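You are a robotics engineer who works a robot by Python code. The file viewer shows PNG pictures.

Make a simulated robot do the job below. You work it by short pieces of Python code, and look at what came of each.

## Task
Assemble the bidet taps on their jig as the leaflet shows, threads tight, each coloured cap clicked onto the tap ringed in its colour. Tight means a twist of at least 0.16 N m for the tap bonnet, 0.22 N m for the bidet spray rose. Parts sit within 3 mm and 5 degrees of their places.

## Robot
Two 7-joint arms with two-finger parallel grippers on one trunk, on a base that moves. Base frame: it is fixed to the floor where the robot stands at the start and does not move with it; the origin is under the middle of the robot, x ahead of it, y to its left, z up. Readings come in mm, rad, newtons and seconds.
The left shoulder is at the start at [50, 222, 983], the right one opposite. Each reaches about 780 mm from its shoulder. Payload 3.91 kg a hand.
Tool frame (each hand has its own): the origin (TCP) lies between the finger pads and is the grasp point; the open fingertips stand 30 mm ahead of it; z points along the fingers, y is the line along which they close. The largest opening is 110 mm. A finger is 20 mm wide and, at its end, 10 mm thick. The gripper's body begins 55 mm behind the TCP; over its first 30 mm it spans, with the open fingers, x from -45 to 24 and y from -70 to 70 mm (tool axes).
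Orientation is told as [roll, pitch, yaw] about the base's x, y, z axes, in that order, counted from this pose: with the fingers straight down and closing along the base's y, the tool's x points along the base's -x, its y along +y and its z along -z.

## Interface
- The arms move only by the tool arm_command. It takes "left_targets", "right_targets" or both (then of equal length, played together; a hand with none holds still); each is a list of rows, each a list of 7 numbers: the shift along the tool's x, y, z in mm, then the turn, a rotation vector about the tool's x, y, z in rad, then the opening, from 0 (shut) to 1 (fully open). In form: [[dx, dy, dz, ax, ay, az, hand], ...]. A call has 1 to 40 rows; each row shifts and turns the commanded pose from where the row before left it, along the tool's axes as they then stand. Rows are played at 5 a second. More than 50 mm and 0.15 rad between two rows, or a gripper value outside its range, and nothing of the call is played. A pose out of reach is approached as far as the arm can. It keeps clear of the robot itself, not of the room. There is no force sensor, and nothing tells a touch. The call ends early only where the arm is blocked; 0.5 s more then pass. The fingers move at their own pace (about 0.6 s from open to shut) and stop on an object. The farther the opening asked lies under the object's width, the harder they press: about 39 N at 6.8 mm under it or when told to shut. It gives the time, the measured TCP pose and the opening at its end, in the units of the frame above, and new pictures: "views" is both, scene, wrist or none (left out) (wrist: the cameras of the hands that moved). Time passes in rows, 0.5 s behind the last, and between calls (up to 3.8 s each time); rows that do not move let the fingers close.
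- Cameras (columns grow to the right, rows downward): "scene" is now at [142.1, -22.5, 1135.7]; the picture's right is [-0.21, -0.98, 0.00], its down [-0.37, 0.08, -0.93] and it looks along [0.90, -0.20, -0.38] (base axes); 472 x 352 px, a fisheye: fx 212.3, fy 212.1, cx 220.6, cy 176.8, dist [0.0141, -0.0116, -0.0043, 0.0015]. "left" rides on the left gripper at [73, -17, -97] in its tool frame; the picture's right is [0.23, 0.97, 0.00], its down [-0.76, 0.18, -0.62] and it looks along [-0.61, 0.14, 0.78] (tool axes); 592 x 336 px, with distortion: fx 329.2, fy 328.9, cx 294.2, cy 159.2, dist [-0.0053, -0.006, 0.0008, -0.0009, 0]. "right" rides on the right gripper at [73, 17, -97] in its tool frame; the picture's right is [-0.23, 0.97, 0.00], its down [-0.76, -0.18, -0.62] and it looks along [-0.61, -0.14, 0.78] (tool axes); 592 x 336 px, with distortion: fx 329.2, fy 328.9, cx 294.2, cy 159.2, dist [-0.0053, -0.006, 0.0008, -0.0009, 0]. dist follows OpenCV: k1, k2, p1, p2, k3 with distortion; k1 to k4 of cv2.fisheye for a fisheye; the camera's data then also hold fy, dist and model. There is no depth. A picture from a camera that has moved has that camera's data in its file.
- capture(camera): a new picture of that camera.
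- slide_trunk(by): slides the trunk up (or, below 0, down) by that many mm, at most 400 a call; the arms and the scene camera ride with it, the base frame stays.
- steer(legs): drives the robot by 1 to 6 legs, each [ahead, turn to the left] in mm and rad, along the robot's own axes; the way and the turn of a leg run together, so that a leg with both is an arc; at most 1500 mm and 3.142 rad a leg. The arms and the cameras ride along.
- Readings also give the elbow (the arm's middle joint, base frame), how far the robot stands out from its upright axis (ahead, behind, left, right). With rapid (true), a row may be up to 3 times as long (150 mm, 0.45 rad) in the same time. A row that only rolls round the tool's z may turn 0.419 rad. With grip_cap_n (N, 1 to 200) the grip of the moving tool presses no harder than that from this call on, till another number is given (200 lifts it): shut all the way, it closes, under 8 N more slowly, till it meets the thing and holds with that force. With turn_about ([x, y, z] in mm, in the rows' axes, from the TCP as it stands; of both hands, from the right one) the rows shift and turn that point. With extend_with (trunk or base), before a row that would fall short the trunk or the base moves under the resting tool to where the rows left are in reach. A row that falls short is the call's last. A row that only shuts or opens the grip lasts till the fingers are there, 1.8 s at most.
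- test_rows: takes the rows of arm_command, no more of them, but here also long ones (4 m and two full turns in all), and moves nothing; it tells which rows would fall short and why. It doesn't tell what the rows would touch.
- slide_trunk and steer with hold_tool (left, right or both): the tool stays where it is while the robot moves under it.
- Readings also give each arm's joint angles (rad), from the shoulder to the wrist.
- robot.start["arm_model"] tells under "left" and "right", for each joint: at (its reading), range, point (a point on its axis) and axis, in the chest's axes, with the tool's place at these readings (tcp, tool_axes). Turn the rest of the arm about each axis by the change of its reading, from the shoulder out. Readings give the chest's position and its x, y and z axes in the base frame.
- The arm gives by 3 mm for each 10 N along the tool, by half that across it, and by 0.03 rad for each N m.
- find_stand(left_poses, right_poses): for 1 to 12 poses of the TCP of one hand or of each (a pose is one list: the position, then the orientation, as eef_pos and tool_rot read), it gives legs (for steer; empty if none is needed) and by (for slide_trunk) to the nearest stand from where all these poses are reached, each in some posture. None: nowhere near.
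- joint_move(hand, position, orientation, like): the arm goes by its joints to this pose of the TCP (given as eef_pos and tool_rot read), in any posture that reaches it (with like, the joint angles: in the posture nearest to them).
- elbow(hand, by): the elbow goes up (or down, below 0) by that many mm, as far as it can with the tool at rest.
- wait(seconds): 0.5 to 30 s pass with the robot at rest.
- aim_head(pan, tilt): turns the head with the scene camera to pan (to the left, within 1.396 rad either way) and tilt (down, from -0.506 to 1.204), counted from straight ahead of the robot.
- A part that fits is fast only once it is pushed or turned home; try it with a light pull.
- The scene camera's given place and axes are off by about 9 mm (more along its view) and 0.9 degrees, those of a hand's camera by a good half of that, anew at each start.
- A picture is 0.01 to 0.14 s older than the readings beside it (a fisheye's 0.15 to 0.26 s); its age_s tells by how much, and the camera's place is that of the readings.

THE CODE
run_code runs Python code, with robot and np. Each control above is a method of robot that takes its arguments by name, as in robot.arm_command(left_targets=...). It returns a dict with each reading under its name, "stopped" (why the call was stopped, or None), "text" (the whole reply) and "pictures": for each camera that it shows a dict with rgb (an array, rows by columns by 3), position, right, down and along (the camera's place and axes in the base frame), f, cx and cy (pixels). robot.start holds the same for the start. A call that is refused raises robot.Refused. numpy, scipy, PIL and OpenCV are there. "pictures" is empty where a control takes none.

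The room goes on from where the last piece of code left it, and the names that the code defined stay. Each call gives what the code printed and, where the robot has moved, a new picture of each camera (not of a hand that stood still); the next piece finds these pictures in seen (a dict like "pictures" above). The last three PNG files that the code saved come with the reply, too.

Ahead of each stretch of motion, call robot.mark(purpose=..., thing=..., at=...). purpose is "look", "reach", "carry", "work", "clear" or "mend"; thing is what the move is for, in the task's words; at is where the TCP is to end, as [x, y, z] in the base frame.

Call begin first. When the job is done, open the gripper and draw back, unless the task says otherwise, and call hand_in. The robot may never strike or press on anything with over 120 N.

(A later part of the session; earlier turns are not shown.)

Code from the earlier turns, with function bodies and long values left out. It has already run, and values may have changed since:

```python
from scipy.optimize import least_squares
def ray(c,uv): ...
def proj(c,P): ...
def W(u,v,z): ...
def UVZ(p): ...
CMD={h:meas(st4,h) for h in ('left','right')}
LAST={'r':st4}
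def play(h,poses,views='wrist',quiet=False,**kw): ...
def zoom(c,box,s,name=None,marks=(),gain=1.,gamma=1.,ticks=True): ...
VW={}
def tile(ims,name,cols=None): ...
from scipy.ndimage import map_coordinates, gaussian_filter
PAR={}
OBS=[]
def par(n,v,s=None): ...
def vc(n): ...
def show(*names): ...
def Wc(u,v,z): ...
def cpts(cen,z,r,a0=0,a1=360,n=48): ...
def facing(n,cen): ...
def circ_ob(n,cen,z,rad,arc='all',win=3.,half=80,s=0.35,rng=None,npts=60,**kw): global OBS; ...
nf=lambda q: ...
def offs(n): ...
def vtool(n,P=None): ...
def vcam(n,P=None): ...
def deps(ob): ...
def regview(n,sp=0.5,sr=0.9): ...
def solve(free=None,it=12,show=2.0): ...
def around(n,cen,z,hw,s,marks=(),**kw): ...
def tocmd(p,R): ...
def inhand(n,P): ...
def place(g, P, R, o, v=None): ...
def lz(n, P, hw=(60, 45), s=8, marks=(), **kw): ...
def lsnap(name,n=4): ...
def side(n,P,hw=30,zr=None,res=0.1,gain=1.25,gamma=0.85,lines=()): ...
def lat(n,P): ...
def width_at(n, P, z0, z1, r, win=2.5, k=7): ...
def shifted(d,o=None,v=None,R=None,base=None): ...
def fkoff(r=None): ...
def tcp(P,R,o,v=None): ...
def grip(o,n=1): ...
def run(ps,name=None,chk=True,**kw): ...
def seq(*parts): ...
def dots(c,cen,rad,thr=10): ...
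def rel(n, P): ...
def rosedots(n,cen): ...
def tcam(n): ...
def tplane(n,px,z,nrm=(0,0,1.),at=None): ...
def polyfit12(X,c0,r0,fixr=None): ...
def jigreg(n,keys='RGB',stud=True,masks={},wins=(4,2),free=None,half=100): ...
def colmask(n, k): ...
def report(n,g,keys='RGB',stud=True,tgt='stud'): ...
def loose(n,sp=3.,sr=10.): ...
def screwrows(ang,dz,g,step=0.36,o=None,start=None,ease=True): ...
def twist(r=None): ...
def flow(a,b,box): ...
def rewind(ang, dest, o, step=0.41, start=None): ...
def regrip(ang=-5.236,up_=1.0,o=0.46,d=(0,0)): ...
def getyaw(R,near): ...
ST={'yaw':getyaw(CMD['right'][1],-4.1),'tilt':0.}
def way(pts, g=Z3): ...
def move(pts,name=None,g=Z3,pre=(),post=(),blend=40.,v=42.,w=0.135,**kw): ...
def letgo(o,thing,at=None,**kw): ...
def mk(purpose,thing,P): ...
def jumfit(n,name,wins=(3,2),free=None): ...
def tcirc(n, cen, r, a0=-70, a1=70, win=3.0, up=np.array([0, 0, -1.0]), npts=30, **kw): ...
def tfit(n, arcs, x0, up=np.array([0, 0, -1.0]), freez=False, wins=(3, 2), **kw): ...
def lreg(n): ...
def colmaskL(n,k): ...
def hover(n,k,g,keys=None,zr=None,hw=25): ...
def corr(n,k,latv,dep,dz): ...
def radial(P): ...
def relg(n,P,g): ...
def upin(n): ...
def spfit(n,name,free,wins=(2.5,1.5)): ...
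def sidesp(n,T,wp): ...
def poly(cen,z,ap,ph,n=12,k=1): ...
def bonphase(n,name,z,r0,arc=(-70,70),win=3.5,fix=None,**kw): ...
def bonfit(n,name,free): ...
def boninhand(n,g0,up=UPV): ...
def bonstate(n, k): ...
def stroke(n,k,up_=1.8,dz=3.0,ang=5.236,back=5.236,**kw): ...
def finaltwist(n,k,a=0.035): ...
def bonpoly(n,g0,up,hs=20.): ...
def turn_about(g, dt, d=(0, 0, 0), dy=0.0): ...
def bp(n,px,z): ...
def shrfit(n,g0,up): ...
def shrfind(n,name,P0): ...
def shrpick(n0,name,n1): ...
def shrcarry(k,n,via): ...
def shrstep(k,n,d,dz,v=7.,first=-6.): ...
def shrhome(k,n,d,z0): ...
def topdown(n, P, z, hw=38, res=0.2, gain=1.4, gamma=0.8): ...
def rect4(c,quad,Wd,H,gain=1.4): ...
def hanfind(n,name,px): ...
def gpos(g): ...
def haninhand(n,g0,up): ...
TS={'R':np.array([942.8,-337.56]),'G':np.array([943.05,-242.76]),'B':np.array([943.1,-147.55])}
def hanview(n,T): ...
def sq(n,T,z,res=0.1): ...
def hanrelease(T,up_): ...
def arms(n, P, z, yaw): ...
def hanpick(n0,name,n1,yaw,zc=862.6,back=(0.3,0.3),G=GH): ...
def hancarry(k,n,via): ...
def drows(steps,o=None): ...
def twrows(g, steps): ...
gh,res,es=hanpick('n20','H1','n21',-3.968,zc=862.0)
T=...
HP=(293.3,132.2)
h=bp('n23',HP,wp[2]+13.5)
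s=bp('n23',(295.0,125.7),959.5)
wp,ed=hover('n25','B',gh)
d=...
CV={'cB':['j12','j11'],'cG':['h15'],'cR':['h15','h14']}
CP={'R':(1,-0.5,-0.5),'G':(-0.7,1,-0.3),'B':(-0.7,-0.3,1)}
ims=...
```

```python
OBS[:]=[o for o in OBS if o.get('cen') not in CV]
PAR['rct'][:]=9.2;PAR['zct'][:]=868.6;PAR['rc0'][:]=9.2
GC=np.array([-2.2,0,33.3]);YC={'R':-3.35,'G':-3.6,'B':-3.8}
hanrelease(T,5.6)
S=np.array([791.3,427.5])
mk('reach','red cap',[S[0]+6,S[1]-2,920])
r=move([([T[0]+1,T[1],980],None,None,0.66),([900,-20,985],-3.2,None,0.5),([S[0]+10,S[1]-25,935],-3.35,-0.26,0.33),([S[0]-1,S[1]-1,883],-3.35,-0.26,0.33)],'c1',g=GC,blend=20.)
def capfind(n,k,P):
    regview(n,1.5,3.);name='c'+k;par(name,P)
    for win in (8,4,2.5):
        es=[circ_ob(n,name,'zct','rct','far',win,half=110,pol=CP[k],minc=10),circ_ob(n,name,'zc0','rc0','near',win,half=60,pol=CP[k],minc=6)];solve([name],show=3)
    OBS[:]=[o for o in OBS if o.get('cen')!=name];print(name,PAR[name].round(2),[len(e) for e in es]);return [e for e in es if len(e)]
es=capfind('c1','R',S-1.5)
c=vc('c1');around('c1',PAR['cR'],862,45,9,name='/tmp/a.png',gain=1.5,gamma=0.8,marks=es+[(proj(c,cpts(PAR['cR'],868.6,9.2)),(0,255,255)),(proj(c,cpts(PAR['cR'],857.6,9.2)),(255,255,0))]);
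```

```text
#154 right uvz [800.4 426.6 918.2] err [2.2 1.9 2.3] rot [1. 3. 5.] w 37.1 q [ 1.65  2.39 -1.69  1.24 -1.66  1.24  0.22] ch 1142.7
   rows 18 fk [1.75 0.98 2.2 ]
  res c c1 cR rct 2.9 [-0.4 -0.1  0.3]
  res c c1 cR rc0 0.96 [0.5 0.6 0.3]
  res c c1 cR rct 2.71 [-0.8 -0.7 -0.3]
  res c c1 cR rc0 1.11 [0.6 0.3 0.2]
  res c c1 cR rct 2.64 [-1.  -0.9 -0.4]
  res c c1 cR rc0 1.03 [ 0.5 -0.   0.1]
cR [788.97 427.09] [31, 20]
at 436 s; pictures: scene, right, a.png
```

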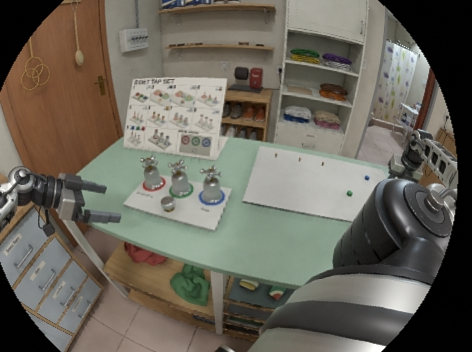

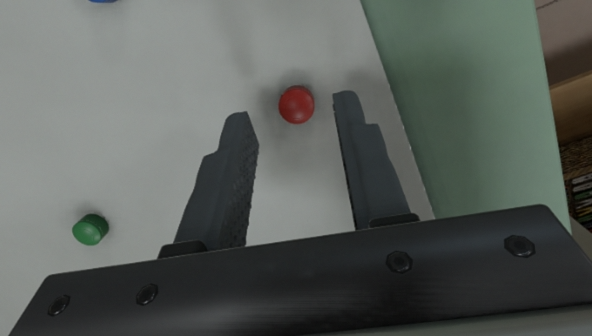

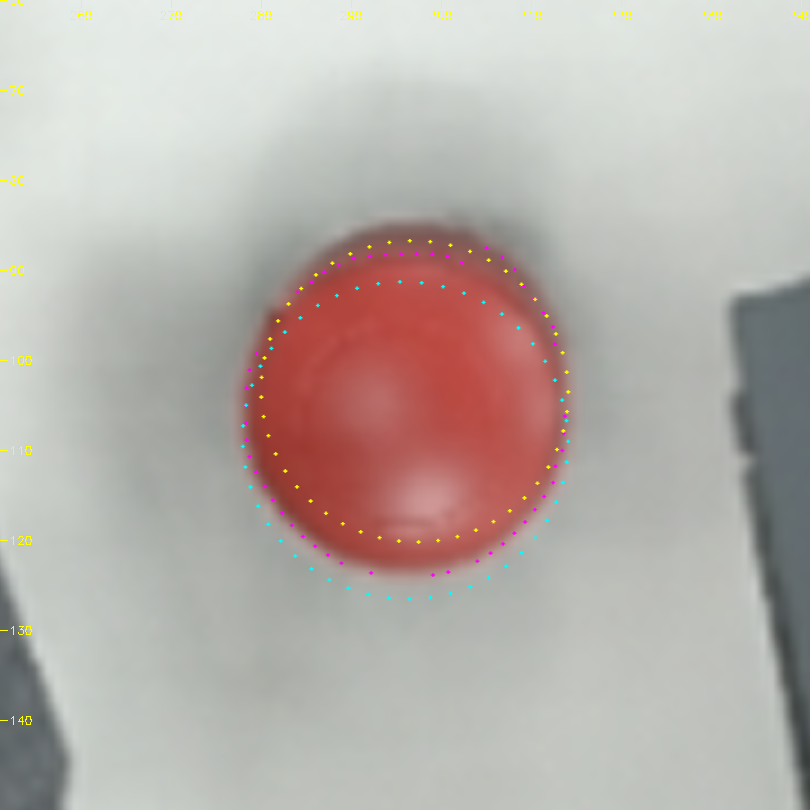

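```python
def chroma(c,k):
    im=gaussian_filter(np.asarray(c['rgb'],np.float32),(0.4,0.4,0));v=im@np.array(CP[k]);return v/(im.mean(2)+25)
def capsil(c,k,F,up,H=11.1,r=9.2,skip=None,freer=True,thr=None):
    # foot point F of an upright cap from its coloured outline, in the frame of the camera dict c
    ch=chroma(c,k);F=np.array(F,float);e1=np.cross(up,[0,1.,0]);e1/=np.linalg.norm(e1);e2=np.cross(up,e1);o=np.array(c['position'])
    for it in range(2):
        q=proj(c,F+0.5*H*up);R0=r*329/np.linalg.norm(F+0.5*H*up-o);pts=[]
        for a in np.radians(np.arange(0,360,6)):
            s=np.arange(0.3*R0,1.75*R0,0.2);xy=q+s[:,None]*[np.cos(a),np.sin(a)];pr=map_coordinates(ch,[xy[:,1],xy[:,0]],order=1)
            out=np.median(pr[-12:]);hi=np.percentile(pr,75);j=np.nonzero(pr>out+0.5*(hi-out))[0]
            if hi-out<0.12 or not len(j): continue
            j=j[-1];hi=pr[max(0,j-12):j+1].max();lv=out+0.5*(hi-out);jj=np.nonzero(pr[:j+12]>lv)[0][-1]
            if jj+1>=len(s): continue
            t=(pr[jj]-lv)/(pr[jj]-pr[jj+1]+1e-9);p_=xy[jj]+t*(xy[jj+1]-xy[jj])
            if skip is None or not skip(p_): pts.append(p_)
        pts=np.array(pts);D=ray(c,pts);hs=np.linspace(0,H,12)
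        def f(x):
            G=F+x[0]*e1+x[1]*e2;ds=[]
            for h in hs: C=G+h*up;X=o+D*(((C-o)@up)/(D@up))[:,None];ds.append(np.linalg.norm(X-C,axis=1))
            return np.r_[np.min(ds,0)-r-x[2],x[2]*(0.01 if freer else 30)]
        s_=least_squares(f,np.zeros(3),loss='cauchy',f_scale=0.15);F=F+s_.x[0]*e1+s_.x[1]*e2
    return F,round(r+s_.x[2],2),round(float(np.median(np.abs(s_.fun))),3),pts
def capfind(n,k,P):
    regview(n,1.5,3.);F,r_,res,pts=capsil(vc(n),k,W(P[0],P[1],857.4),np.array([0,0,1.]));par('c'+k,UVZ(F)[:2]);print(k,PAR['c'+k].round(2),r_,res,len(pts))
    c=vc(n);return around(n,PAR['c'+k],862,35,9,gain=1.5,gamma=0.8,marks=[pts,(proj(c,cpts(PAR['c'+k],868.5,9.2)),(0,255,255)),(proj(c,cpts(PAR['c'+k],857.4,9.2)),(255,255,0))])
a=capfind('c1','R',PAR['cR']);PG=PAR['cG'].copy();b=capfind('c1','G',(811,266.5))
tile([a,b],'/tmp/a.png');print(relg('c1',[*PAR['cR'],855.6],GC))
```

```text
R [788.2  427.57] 8.57 0.125 60
G [809.98 271.77] 8.28 0.278 60
[ -2.098   1.07  -27.4  ]
at 436 s; pictures: a.png
```

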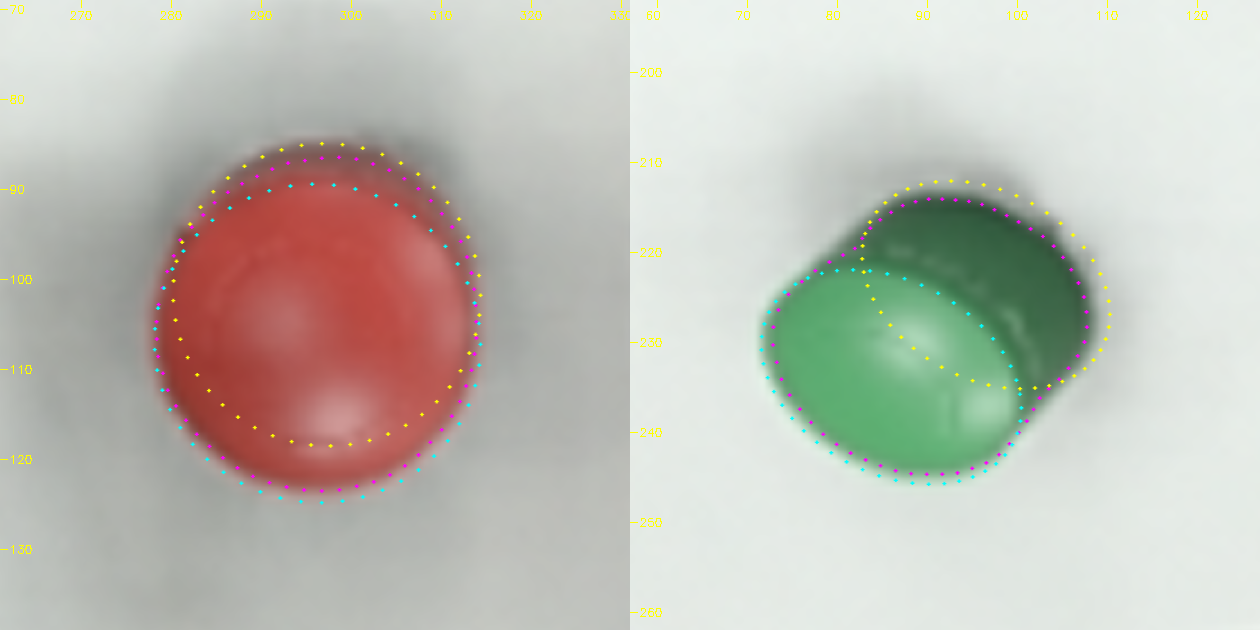

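```python
def cappick(k,n0,n1,word,zc=855.6,back=(0.2,0.1)):
    d=relg(n0,[PAR['c'+k][0]+back[0],PAR['c'+k][1]+back[1],zc],GC);print(d)
    mk('reach',word,UVZ(CMD['right'][0])+d)
    r=move([(('d',d),None,None,0.25,15.)],n1,post=(0.0,),grip_cap_n=25)
    regview(n1,1.5,3.);up=upin(n1)
    g,r_,res,pts=capsil(tcam(n1),k,inhand(n1,[*PAR['c'+k],zc]),up,H=10.3,r=8.8);print('in hand',g.round(2),r_,res,len(pts),r['right_width'])
    c=tcam(n1);e1=np.cross(up,[0,1.,0]);e1/=np.linalg.norm(e1);a=np.linspace(0,6.28,40);ring=9.0*(np.cos(a)[:,None]*e1+np.sin(a)[:,None]*np.cross(up,e1))
    zoom(vc(n1),(245,80,345,170),8,'/tmp/b.png',gain=1.5,gamma=0.8,marks=[pts,(proj(c,g+ring),(255,255,0)),(proj(c,g+10.3*up+ring),(0,255,255))])
    return g,res,up
gc,res,up=cappick('R','c1','c2','red cap')
```

```text
[ -1.898   1.17  -27.4  ]
#155 right uvz [796.4 428.  892. ] err [0.1 2.  3.5] rot [1. 4. 5.] w 18.0 q [ 1.7   2.37 -1.77  1.2  -1.67  1.18  0.21] ch 1142.7
   rows 4 fk [0.56 1.2  2.85]
in hand [-3.73  0.   32.89] 9.03 0.142 60 18.0
at 438 s; pictures: scene, right, b.png
```

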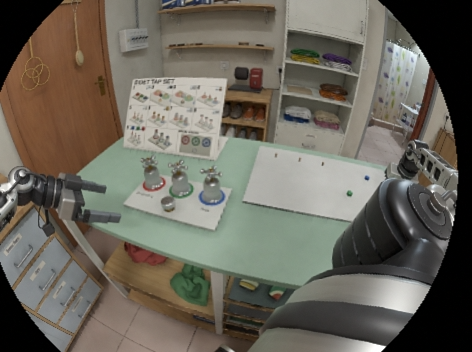

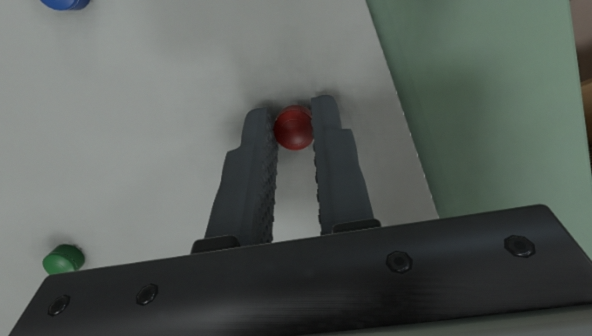

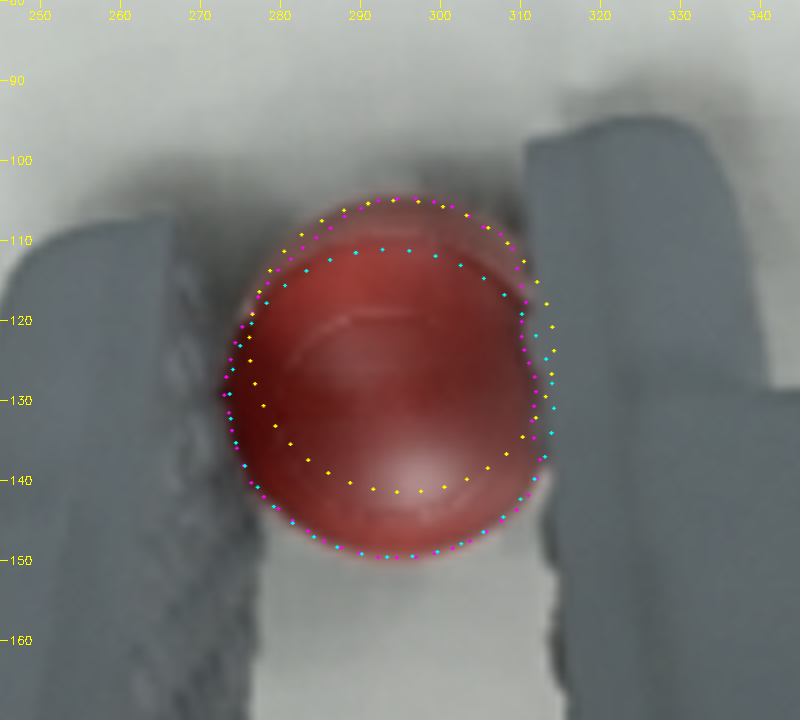

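```python
def deeper(n,g,up,dz):
    o=tcam(n)['position'];m=g+5*up;d=m-o;return g+d*(-dz/(d@up))
gc=deeper('c2',gc,up,1.0);print(gc)
def capview(n,T,k):
    a=side(n+'L',[*T,950],hw=24,zr=(935,995),res=0.085,lines=(0,))
    b2=topdown(n,T,951.8,hw=35,res=0.1);b2[350,::4]=(255,0,255);b2[::4,350]=(255,0,255)
    tile([a,b2],'/tmp/a.png')
def capcarry(k,n,word,via,Bv=(1.5,0.3)):
    T=PAR['tap'+k];Bv=np.array(Bv)
    mk('carry',word,[T[0]+8,T[1],998]);P0=gpos(gc)
    r=move([([P0[0]+4,P0[1]-4,905],None,None,None)]+via+[([*(TS[k]+Bv),990],YC[k],None,None),([*(TS[k]+Bv),962],None,None,None,14.)],n,g=gc,blend=16.,grip_cap_n=25)
    if r is None: return
    wp,ed=hover(n,k,gc);capview(n,T,k);return wp
T=PAR['tapR'];wp=capcarry('R','c3','red cap',[([890,-60,990],None,None,None)])
```

```text
[-4.288 -0.122 33.78 ]
#156 right uvz [ 946.3 -339.3  995.8] err [-2.5 -0.4  0.8] rot [1. 4. 5.] w 18.0 q [ 1.52  0.54 -1.34  0.98 -1.98  1.78  1.74] ch 1145.5
   rows 24 fk [-1.47 -0.83  0.02]
c3 part [ 942.36 -338.15  962.94] off [-0.5  -0.55] lateral -0.64 depth 0.38 | e [-1.87 -0.9   0.93] [-1.1  2.1  8.7] [51, 35, 11]
at 443 s; pictures: scene, right, a.png
```

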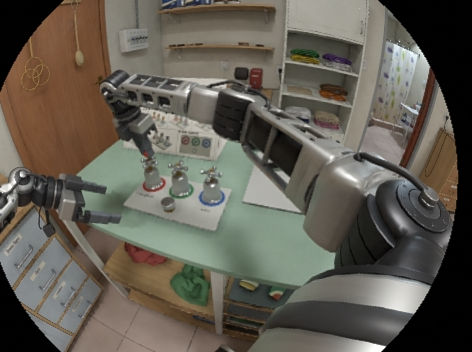

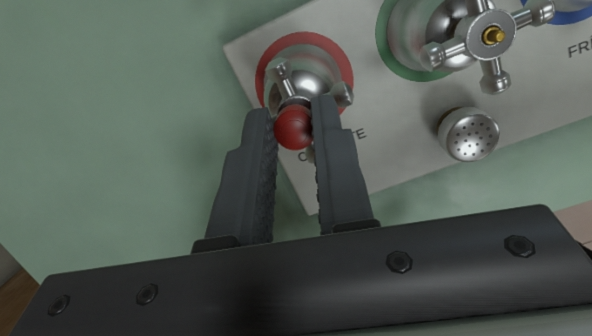

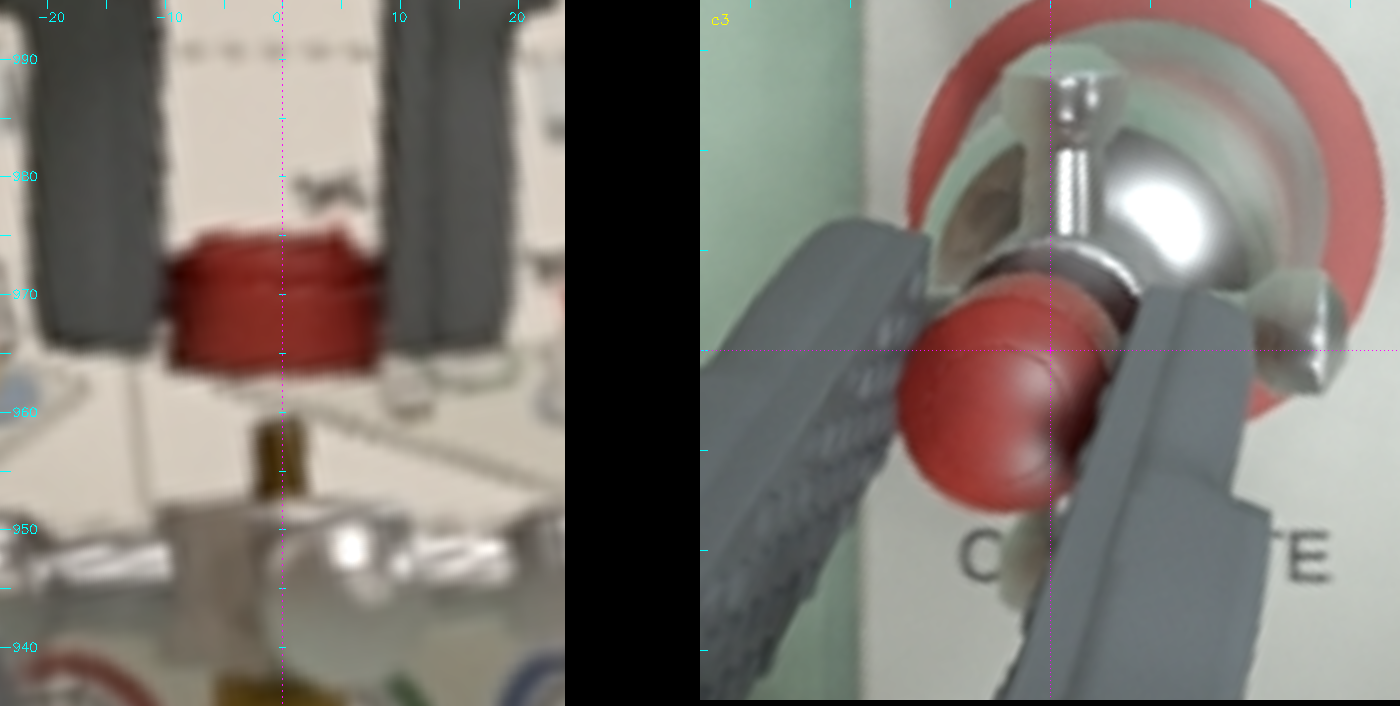

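```python
gc=deeper('c3',gc,up,-0.3)
mk('work','red cap',[T[0]+6,T[1],989])
r=run(twrows(gc,[(0,0,-2.,0),(0,0,-4.,0),(0,0,-6.3,0)]),'c4',grip_cap_n=25);print(fkoff())
wp,ed=hover('c4','R',gc);capview('c4',T,'R')
```

```text
#157 right uvz [ 946.8 -339.7  990.7] err [-1.9 -0.8  2. ] rot [1. 4. 5.] w 18.0 q [ 1.52  0.54 -1.34  0.98 -1.99  1.76  1.74] ch 1145.4
[-1.97 -0.81  1.69]
c4 part [ 941.61 -337.6   957.73] off [-1.26 -0.01] lateral -0.26 depth 1.23 | e [-2.52 -0.41  1.72] [-1.1  2.4  8.1] [53, 35, 9]
at 444 s; pictures: scene, right, a.png
```

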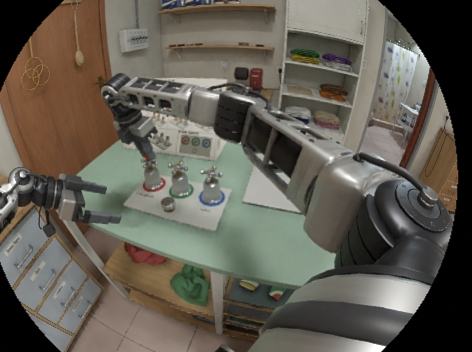

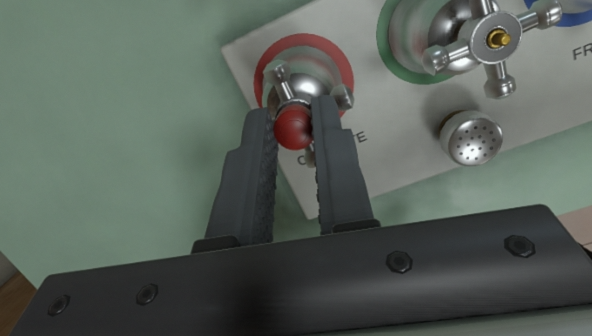

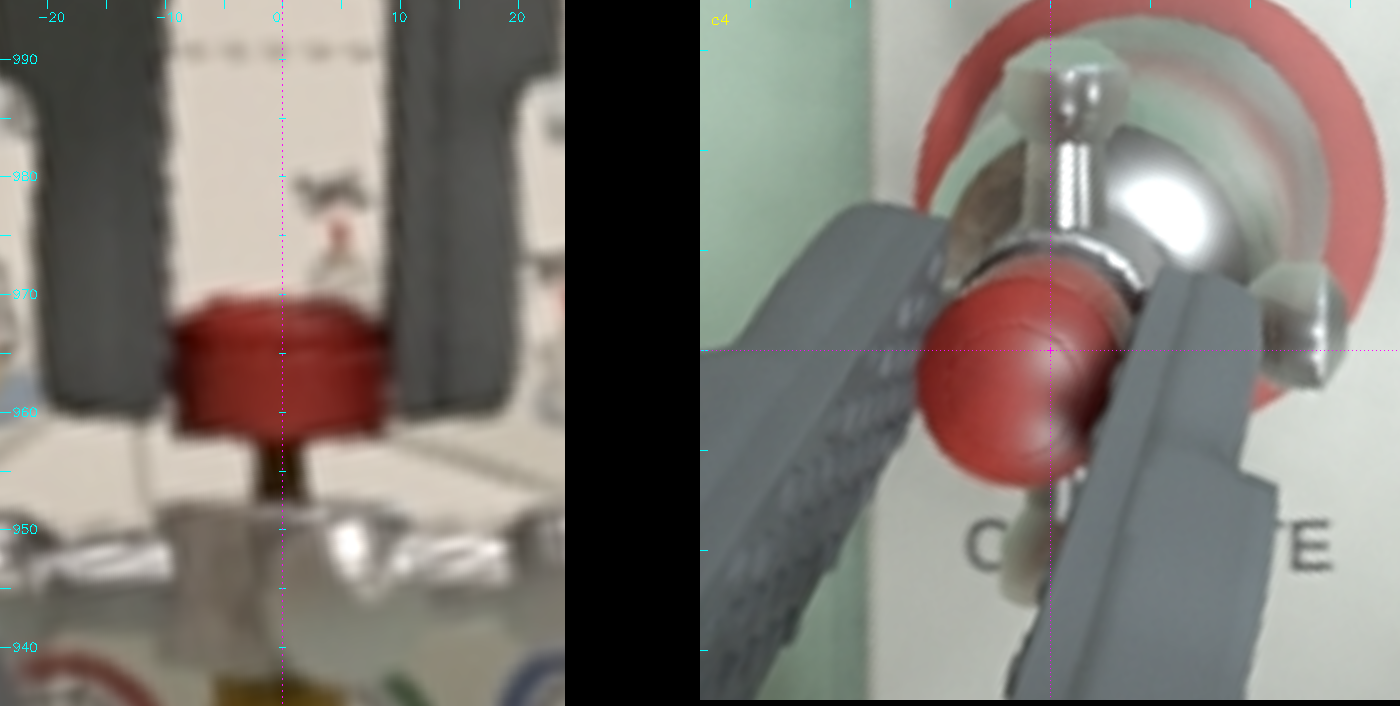

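```python
mk('work','red cap',[T[0]+6,T[1],980])
r=run(twrows(gc,[(0.5,0.1,-2.5,0),(0.9,0.2,-5.,0),(0.9,0.2,-7.,0),(0.9,0.2,-9.,0)]),'c5',grip_cap_n=35);print(fkoff())
wp,ed=hover('c5','R',gc);capview('c5',T,'R')
```

```text
#158 right uvz [ 946.6 -338.9  985.5] err [-3.1 -0.2  5.8] rot [4. 4. 5.] w 17.8 q [ 1.51  0.55 -1.34  0.99 -1.99  1.75  1.74] ch 1145.4
[-2.69  0.13  5.15]
c5 part [ 942.41 -337.67  952.36] off [-0.46 -0.07] lateral -0.17 depth 0.43 | e [-2.6  -0.61  5.35] [0.7 2.3 7.7] [52, 35, 6]
at 445 s; pictures: scene, right, a.png
```

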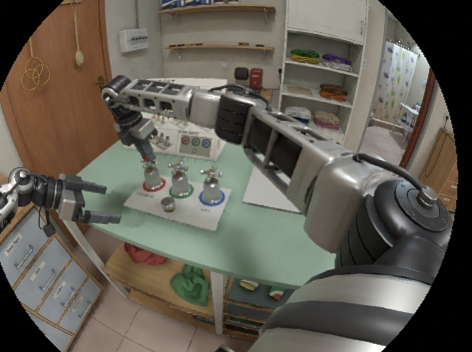

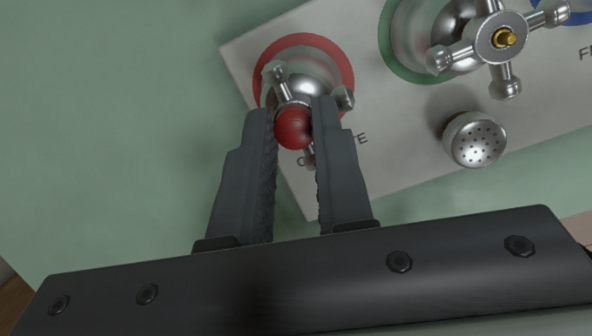

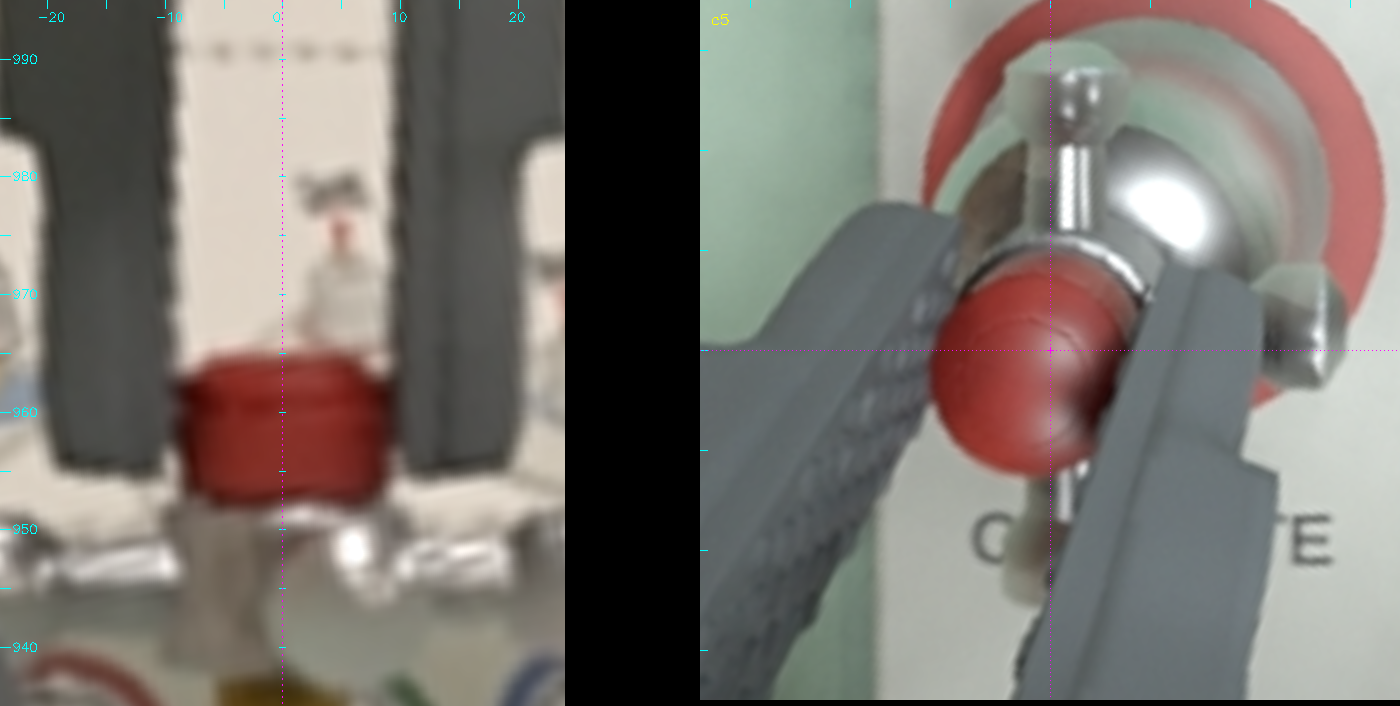

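```python
r=run(twrows(gc,[(0.1,0,-1.5,0),(0.1,0,-3.,0)]),'c6',grip_cap_n=39);print(fkoff())
wp,ed=hover('c6','R',gc)
r=run(twrows(gc,[(0,0,4.,0),(0,0,6.5,0),(0,0,8.3,0)]),'c7',grip_cap_n=39);print(fkoff())
wp,ed=hover('c7','R',gc)
tile([side(n+'L',[*T,950],hw=20,zr=(930,980),res=0.09,lines=(0,)) for n in ('c5','c6','c7')],'/tmp/a.png')
```

```text
#159 right uvz [ 946.8 -338.7  985.5] err [-2.9 -0.   8.8] rot [6. 6. 5.] w 17.8 q [ 1.5   0.55 -1.34  1.   -1.99  1.75  1.75] ch 1145.3
[-1.74  0.11  7.25]
c6 part [ 942.66 -337.64  951.64] off [-0.21 -0.04] lateral -0.08 depth 0.20 | e [-2.4  -0.55  7.63] [1.7 3.5 7.7] [51, 35, 7]
#160 right uvz [ 946.4 -338.7  985.7] err [-3.4  0.   0.7] rot [0. 2. 4.] w 17.8 q [ 1.51  0.55 -1.34  0.99 -1.99  1.76  1.74] ch 1145.2
[-2.8  0.2  1.1]
c7 part [ 942.18 -337.37  952.81] off [-0.68  0.22] lateral 0.08 depth 0.71 | e [-2.99 -0.37  0.51] [-1.3  1.   7.9] [50, 35, 8]
at 447 s; pictures: scene, a.png
```

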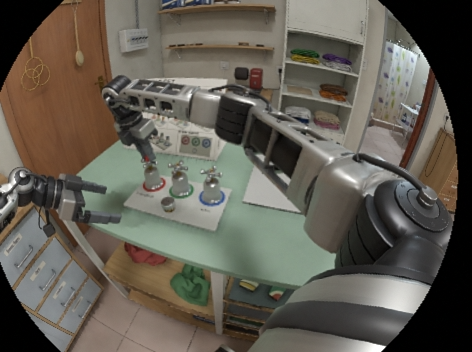

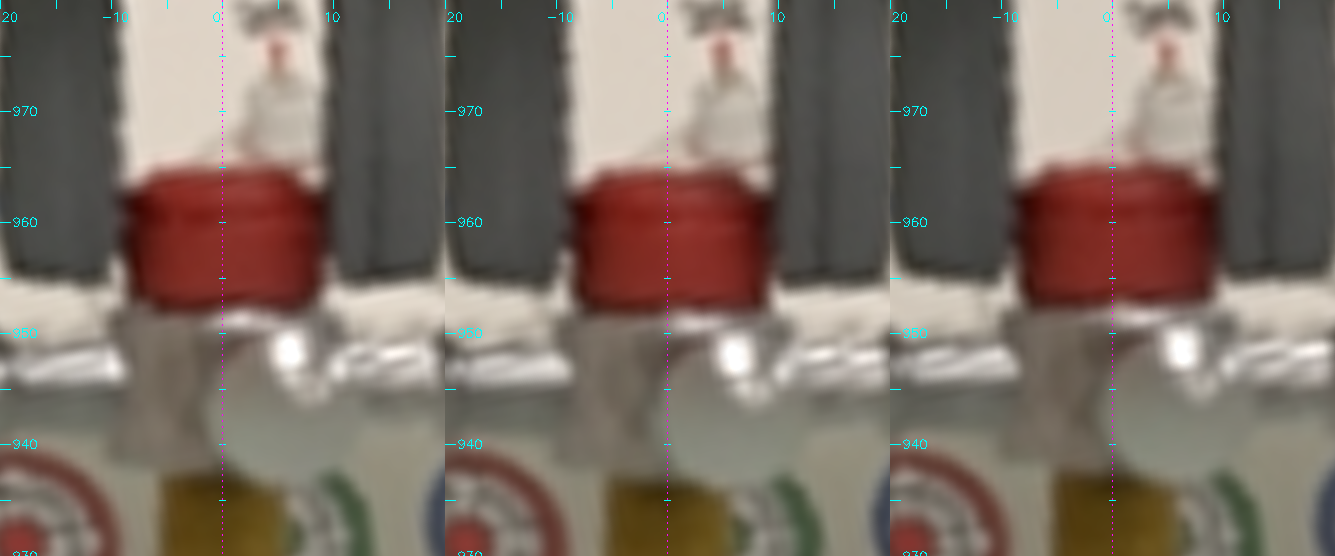

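```python
r=run(twrows(gc,[(0,0,1.1,0),(0,0,2.2,0)]),'c8',grip_cap_n=39);print(fkoff())
wp,ed=hover('c8','R',gc)
tile([side(n+'L',[*T,950],hw=20,zr=(930,980),res=0.09,lines=(0,)) for n in ('c6','c7','c8')],'/tmp/a.png')
```

```text
#161 right uvz [ 946.4 -339.4  987.3] err [-3.3 -0.7  0.1] rot [-1. -0.  2.] w 17.8 q [ 1.51  0.55 -1.34  0.99 -1.98  1.76  1.74] ch 1145.3
[-2.85  0.35  0.03]
c8 part [ 942.25 -337.06  954.02] off [-0.62  0.54] lateral 0.40 depth 0.72 | e [-2.98 -0.09 -0.48] [-2.3 -0.3  7. ] [50, 35, 8]
at 448 s; pictures: scene, a.png
```

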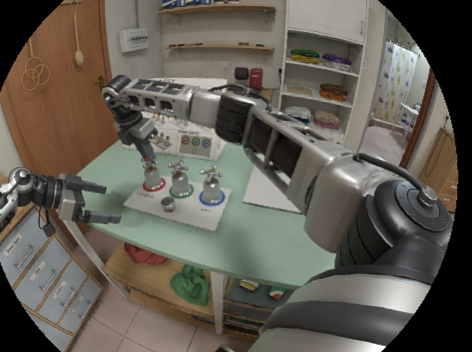

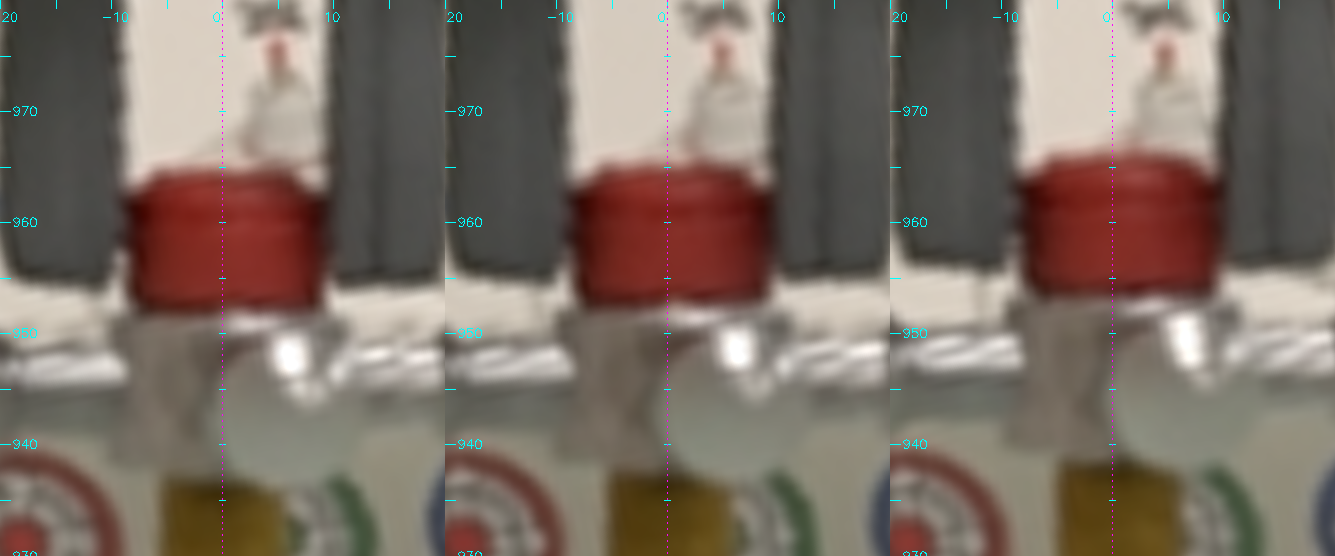

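```python
def caprelease(T,word,dz):
    mk('clear',word,[T[0]+7,T[1],1020])
    p,R=CMD['right'];pu=p+np.array([0,0,dz]);play('right',[(pu,R,0.0),(pu,R,0.0),(pu,R,0.3)],views='none',quiet=True)
caprelease(T,'red cap',-3.0)
S=np.array([812.3,267.3])
mk('reach','green cap',[S[0]+6,S[1]-2,920])
r=move([([T[0]+1,T[1],990],None,None,0.33),([890,-70,990],-3.45,None,0.33),([S[0]+8,S[1]-25,935],YC['G'],-0.26,0.33),([S[0]-1.5,S[1]-0.5,883],YC['G'],-0.26,0.33)],'c9',g=GC,blend=18.)
a=capfind('c9','G',S-np.array([1.5,0.5]));lsnap('c9L');lreg('c9L')
tile([a,side('c9L',[*PAR['tapR'],950],hw=36,zr=(905,975),res=0.11,lines=(0,))],'/tmp/a.png')
```

```text
#163 right uvz [817.6 264.6 918.3] err [-0.3  1.1  2.6] rot [-0. -4.  3.] w 36.0 q [ 1.56  2.29 -1.71  1.73 -1.82  1.3   1.09] ch 1145.1
   rows 19 fk [-0.79  1.02  1.81]
G [812.27 266.92] 8.58 0.109 60
at 453 s; pictures: scene, right, a.png
```

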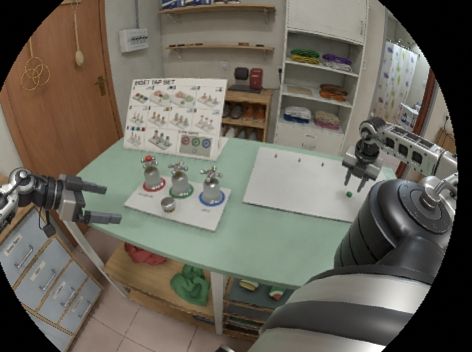

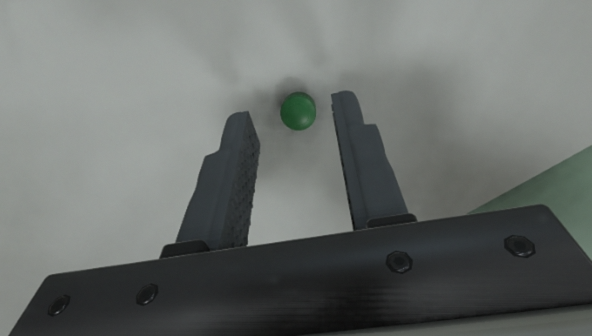

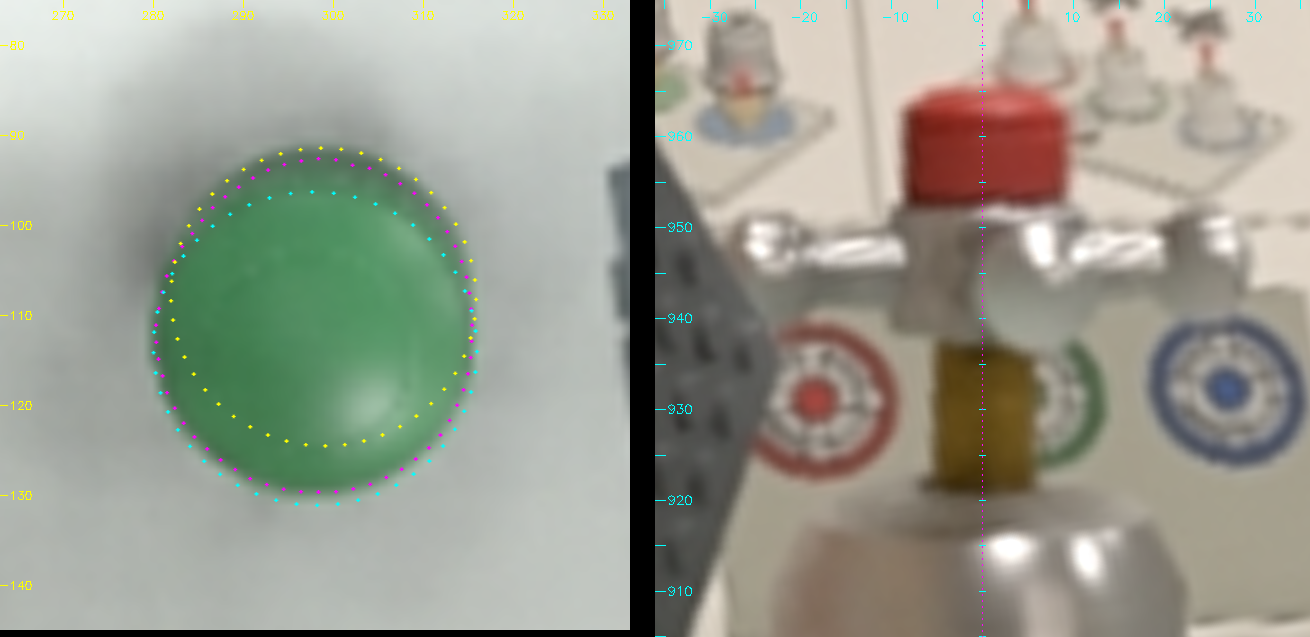

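```python
gc,res,up=cappick('G','c9','c10','green cap',zc=855.4)
gc=deeper('c10',gc,up,0.4)
if res<0.25 and 16.5<LAST['r']['right_width']<19.5:
    T=PAR['tapG'];wp=capcarry('G','c11','green cap',[([895,-40,990],None,None,None)],Bv=(1.6,0.6))
```

```text
[  1.675   0.215 -27.6  ]
#164 right uvz [819.  265.7 890.7] err [-0.6  1.9  2.6] rot [2. 2. 2.] w 18.0 q [ 1.57  2.28 -1.81  1.72 -1.85  1.21  1.12] ch 1145.1
   rows 4 fk [-0.98  0.03  1.7 ]
in hand [-2.61 -0.46 33.19] 8.64 0.245 60 18.0
#165 right uvz [ 946.3 -245.7  996.3] err [-4.  -0.6  1.7] rot [1. 2. 2.] w 18.0 q [ 1.62  0.86 -1.52  1.44 -1.77  1.81  2.14] ch 1140.7
   rows 18 fk [-2.84 -0.68  1.35]
c11 part [ 941.74 -243.34  963.77] off [-1.61 -0.54] lateral -1.23 depth 1.16 | e [-2.87 -1.21  1.76] [-0.8  1.5  7. ] [33, 56, 31]
at 458 s; pictures: scene, right, b.png, a.png
```

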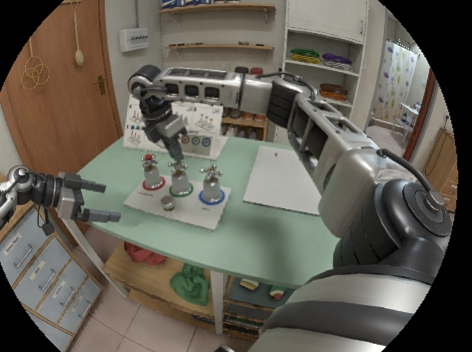

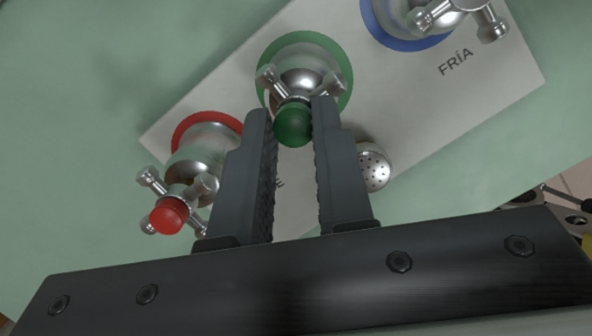

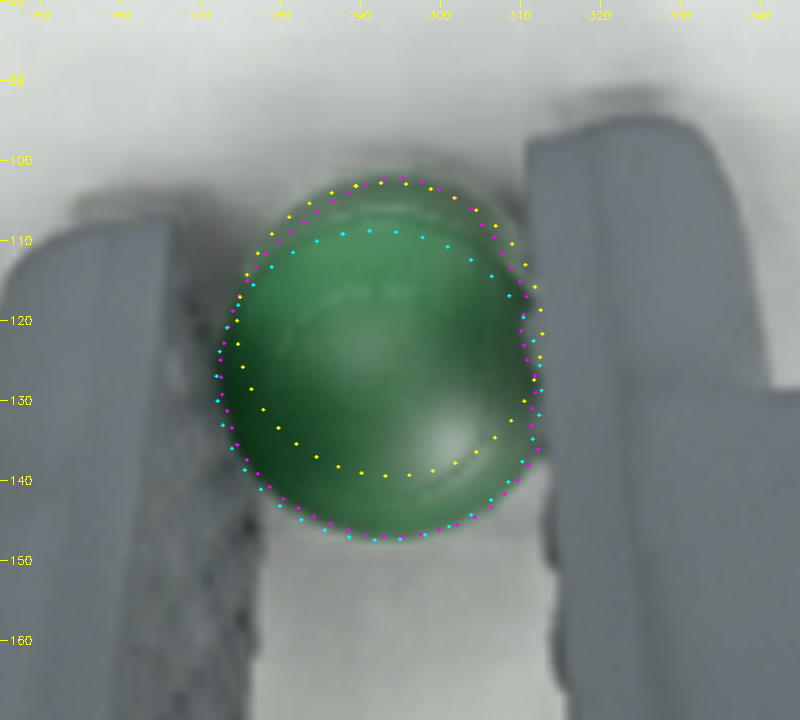

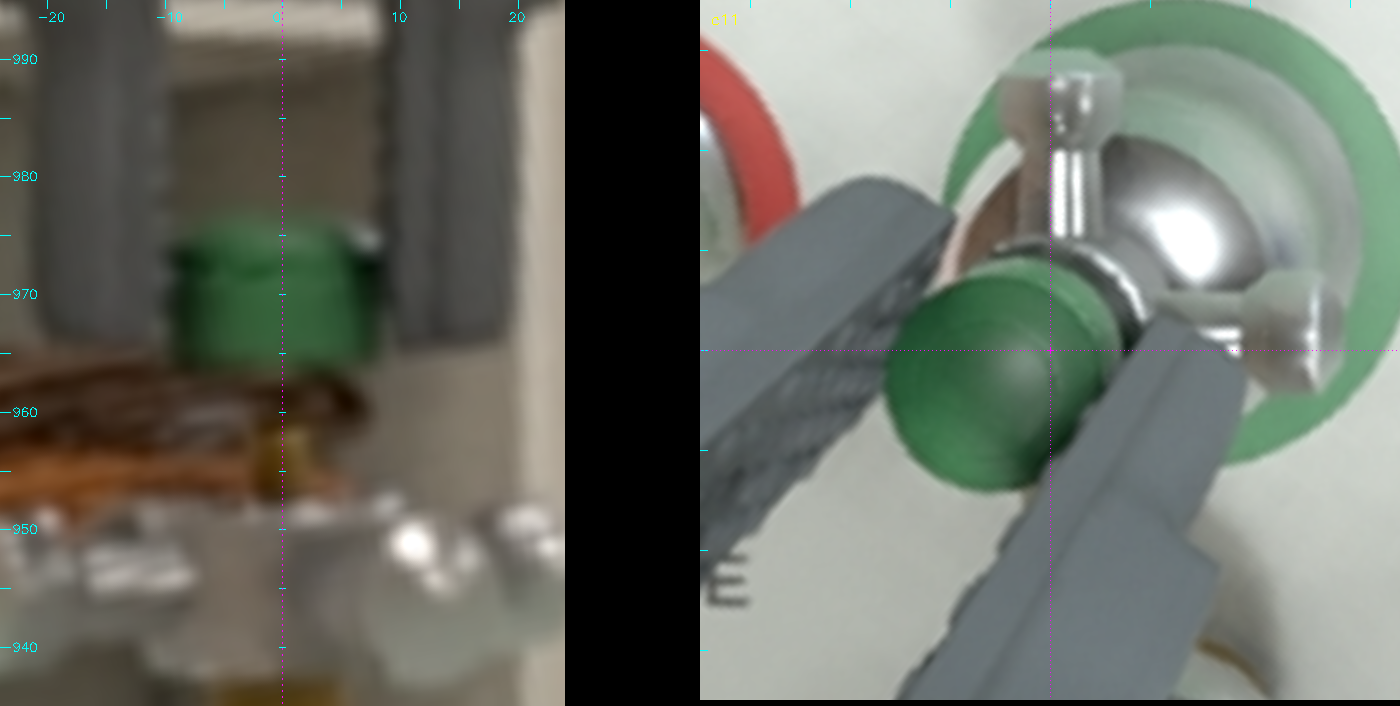

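```python
gc[1]=0.0
p_,R_=vtool('c11');wp=UVZ(p_+R_@gc);print(wp)
def hubfind(n,k,P):
    par('hub',P);par('zhb',[951.2]);par('rhb',[10.75])
    for win in (3,2):
        e=circ_ob(n,'hub','zhb','rhb','near',win,half=45,npts=160,pol=(0.33,0.33,0.33));solve(['hub'],show=9)
    OBS[:]=[o for o in OBS if o.get('cen')!='hub'];return PAR['hub'].copy(),e
tile([sq('c11',T,945.),sq('c3',PAR['tapR'],945.)],'/tmp/a.png')
print(width_at('c11L',T,923,936,5.75),width_at('c11L',T,965,971,9.0),width_at('c3L',PAR['tapR'],923,936,5.75))
```

```text
[ 941.971 -242.88   963.765]
(np.float64(-0.93), np.float64(5.52)) (np.float64(-0.7), np.float64(9.0)) (np.float64(-0.15), np.float64(5.81))
at 458 s; pictures: a.png
```

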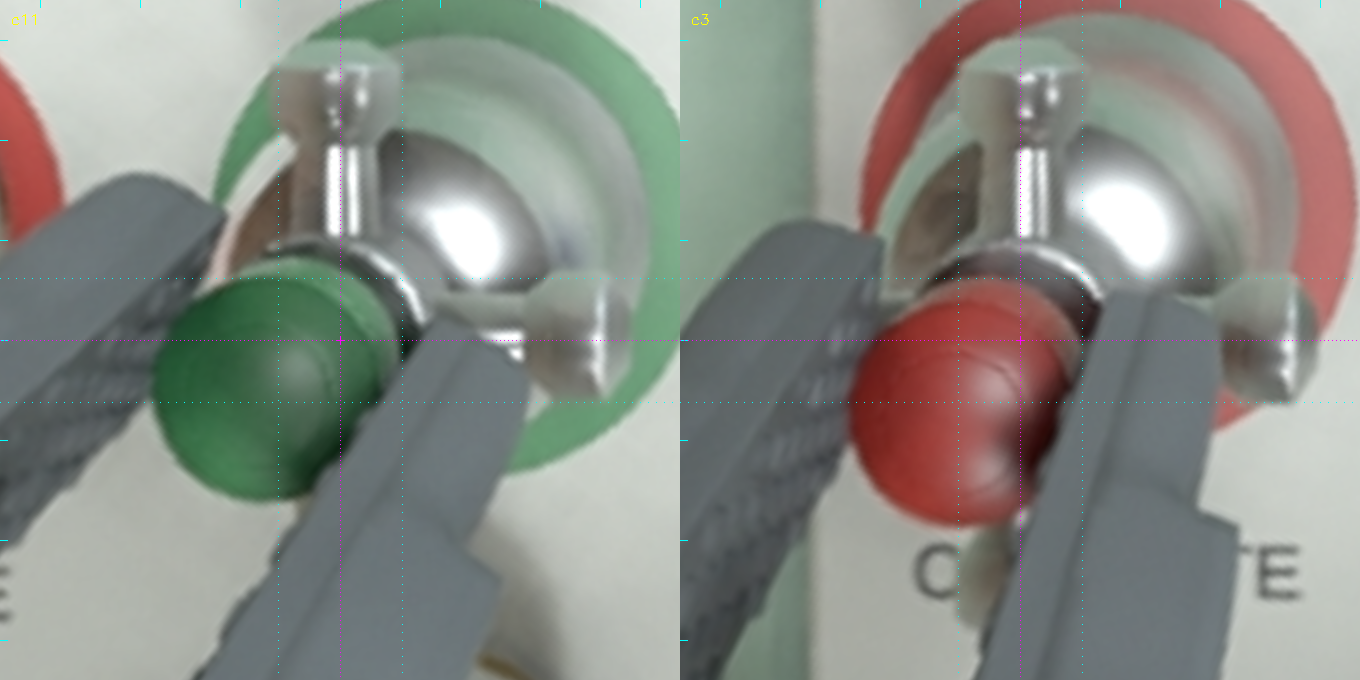

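```python
mk('work','green cap',[T[0]+6,T[1],989])
r=run(twrows(gc,[(0.8,-0.5,-2.2,0),(0.8,-0.5,-4.4,0),(0.8,-0.5,-6.6,0)]),'c12',grip_cap_n=25);print(fkoff())
wp,ed=hover('c12','G',gc);capview('c12',T,'G')
```

```text
#166 right uvz [ 948.1 -246.1  989.4] err [-3.  -0.5  1.4] rot [1. 2. 2.] w 18.0 q [ 1.61  0.86 -1.53  1.44 -1.77  1.8   2.15] ch 1140.7
[-2.97 -0.43  1.3 ]
c12 part [ 943.12 -243.17  957.18] off [-0.23 -0.37] lateral -0.43 depth 0.03 | e [-2.51 -0.99  1.77] [-0.8  1.5  6.8] [35, 54, 31]
at 459 s; pictures: scene, right, a.png
```

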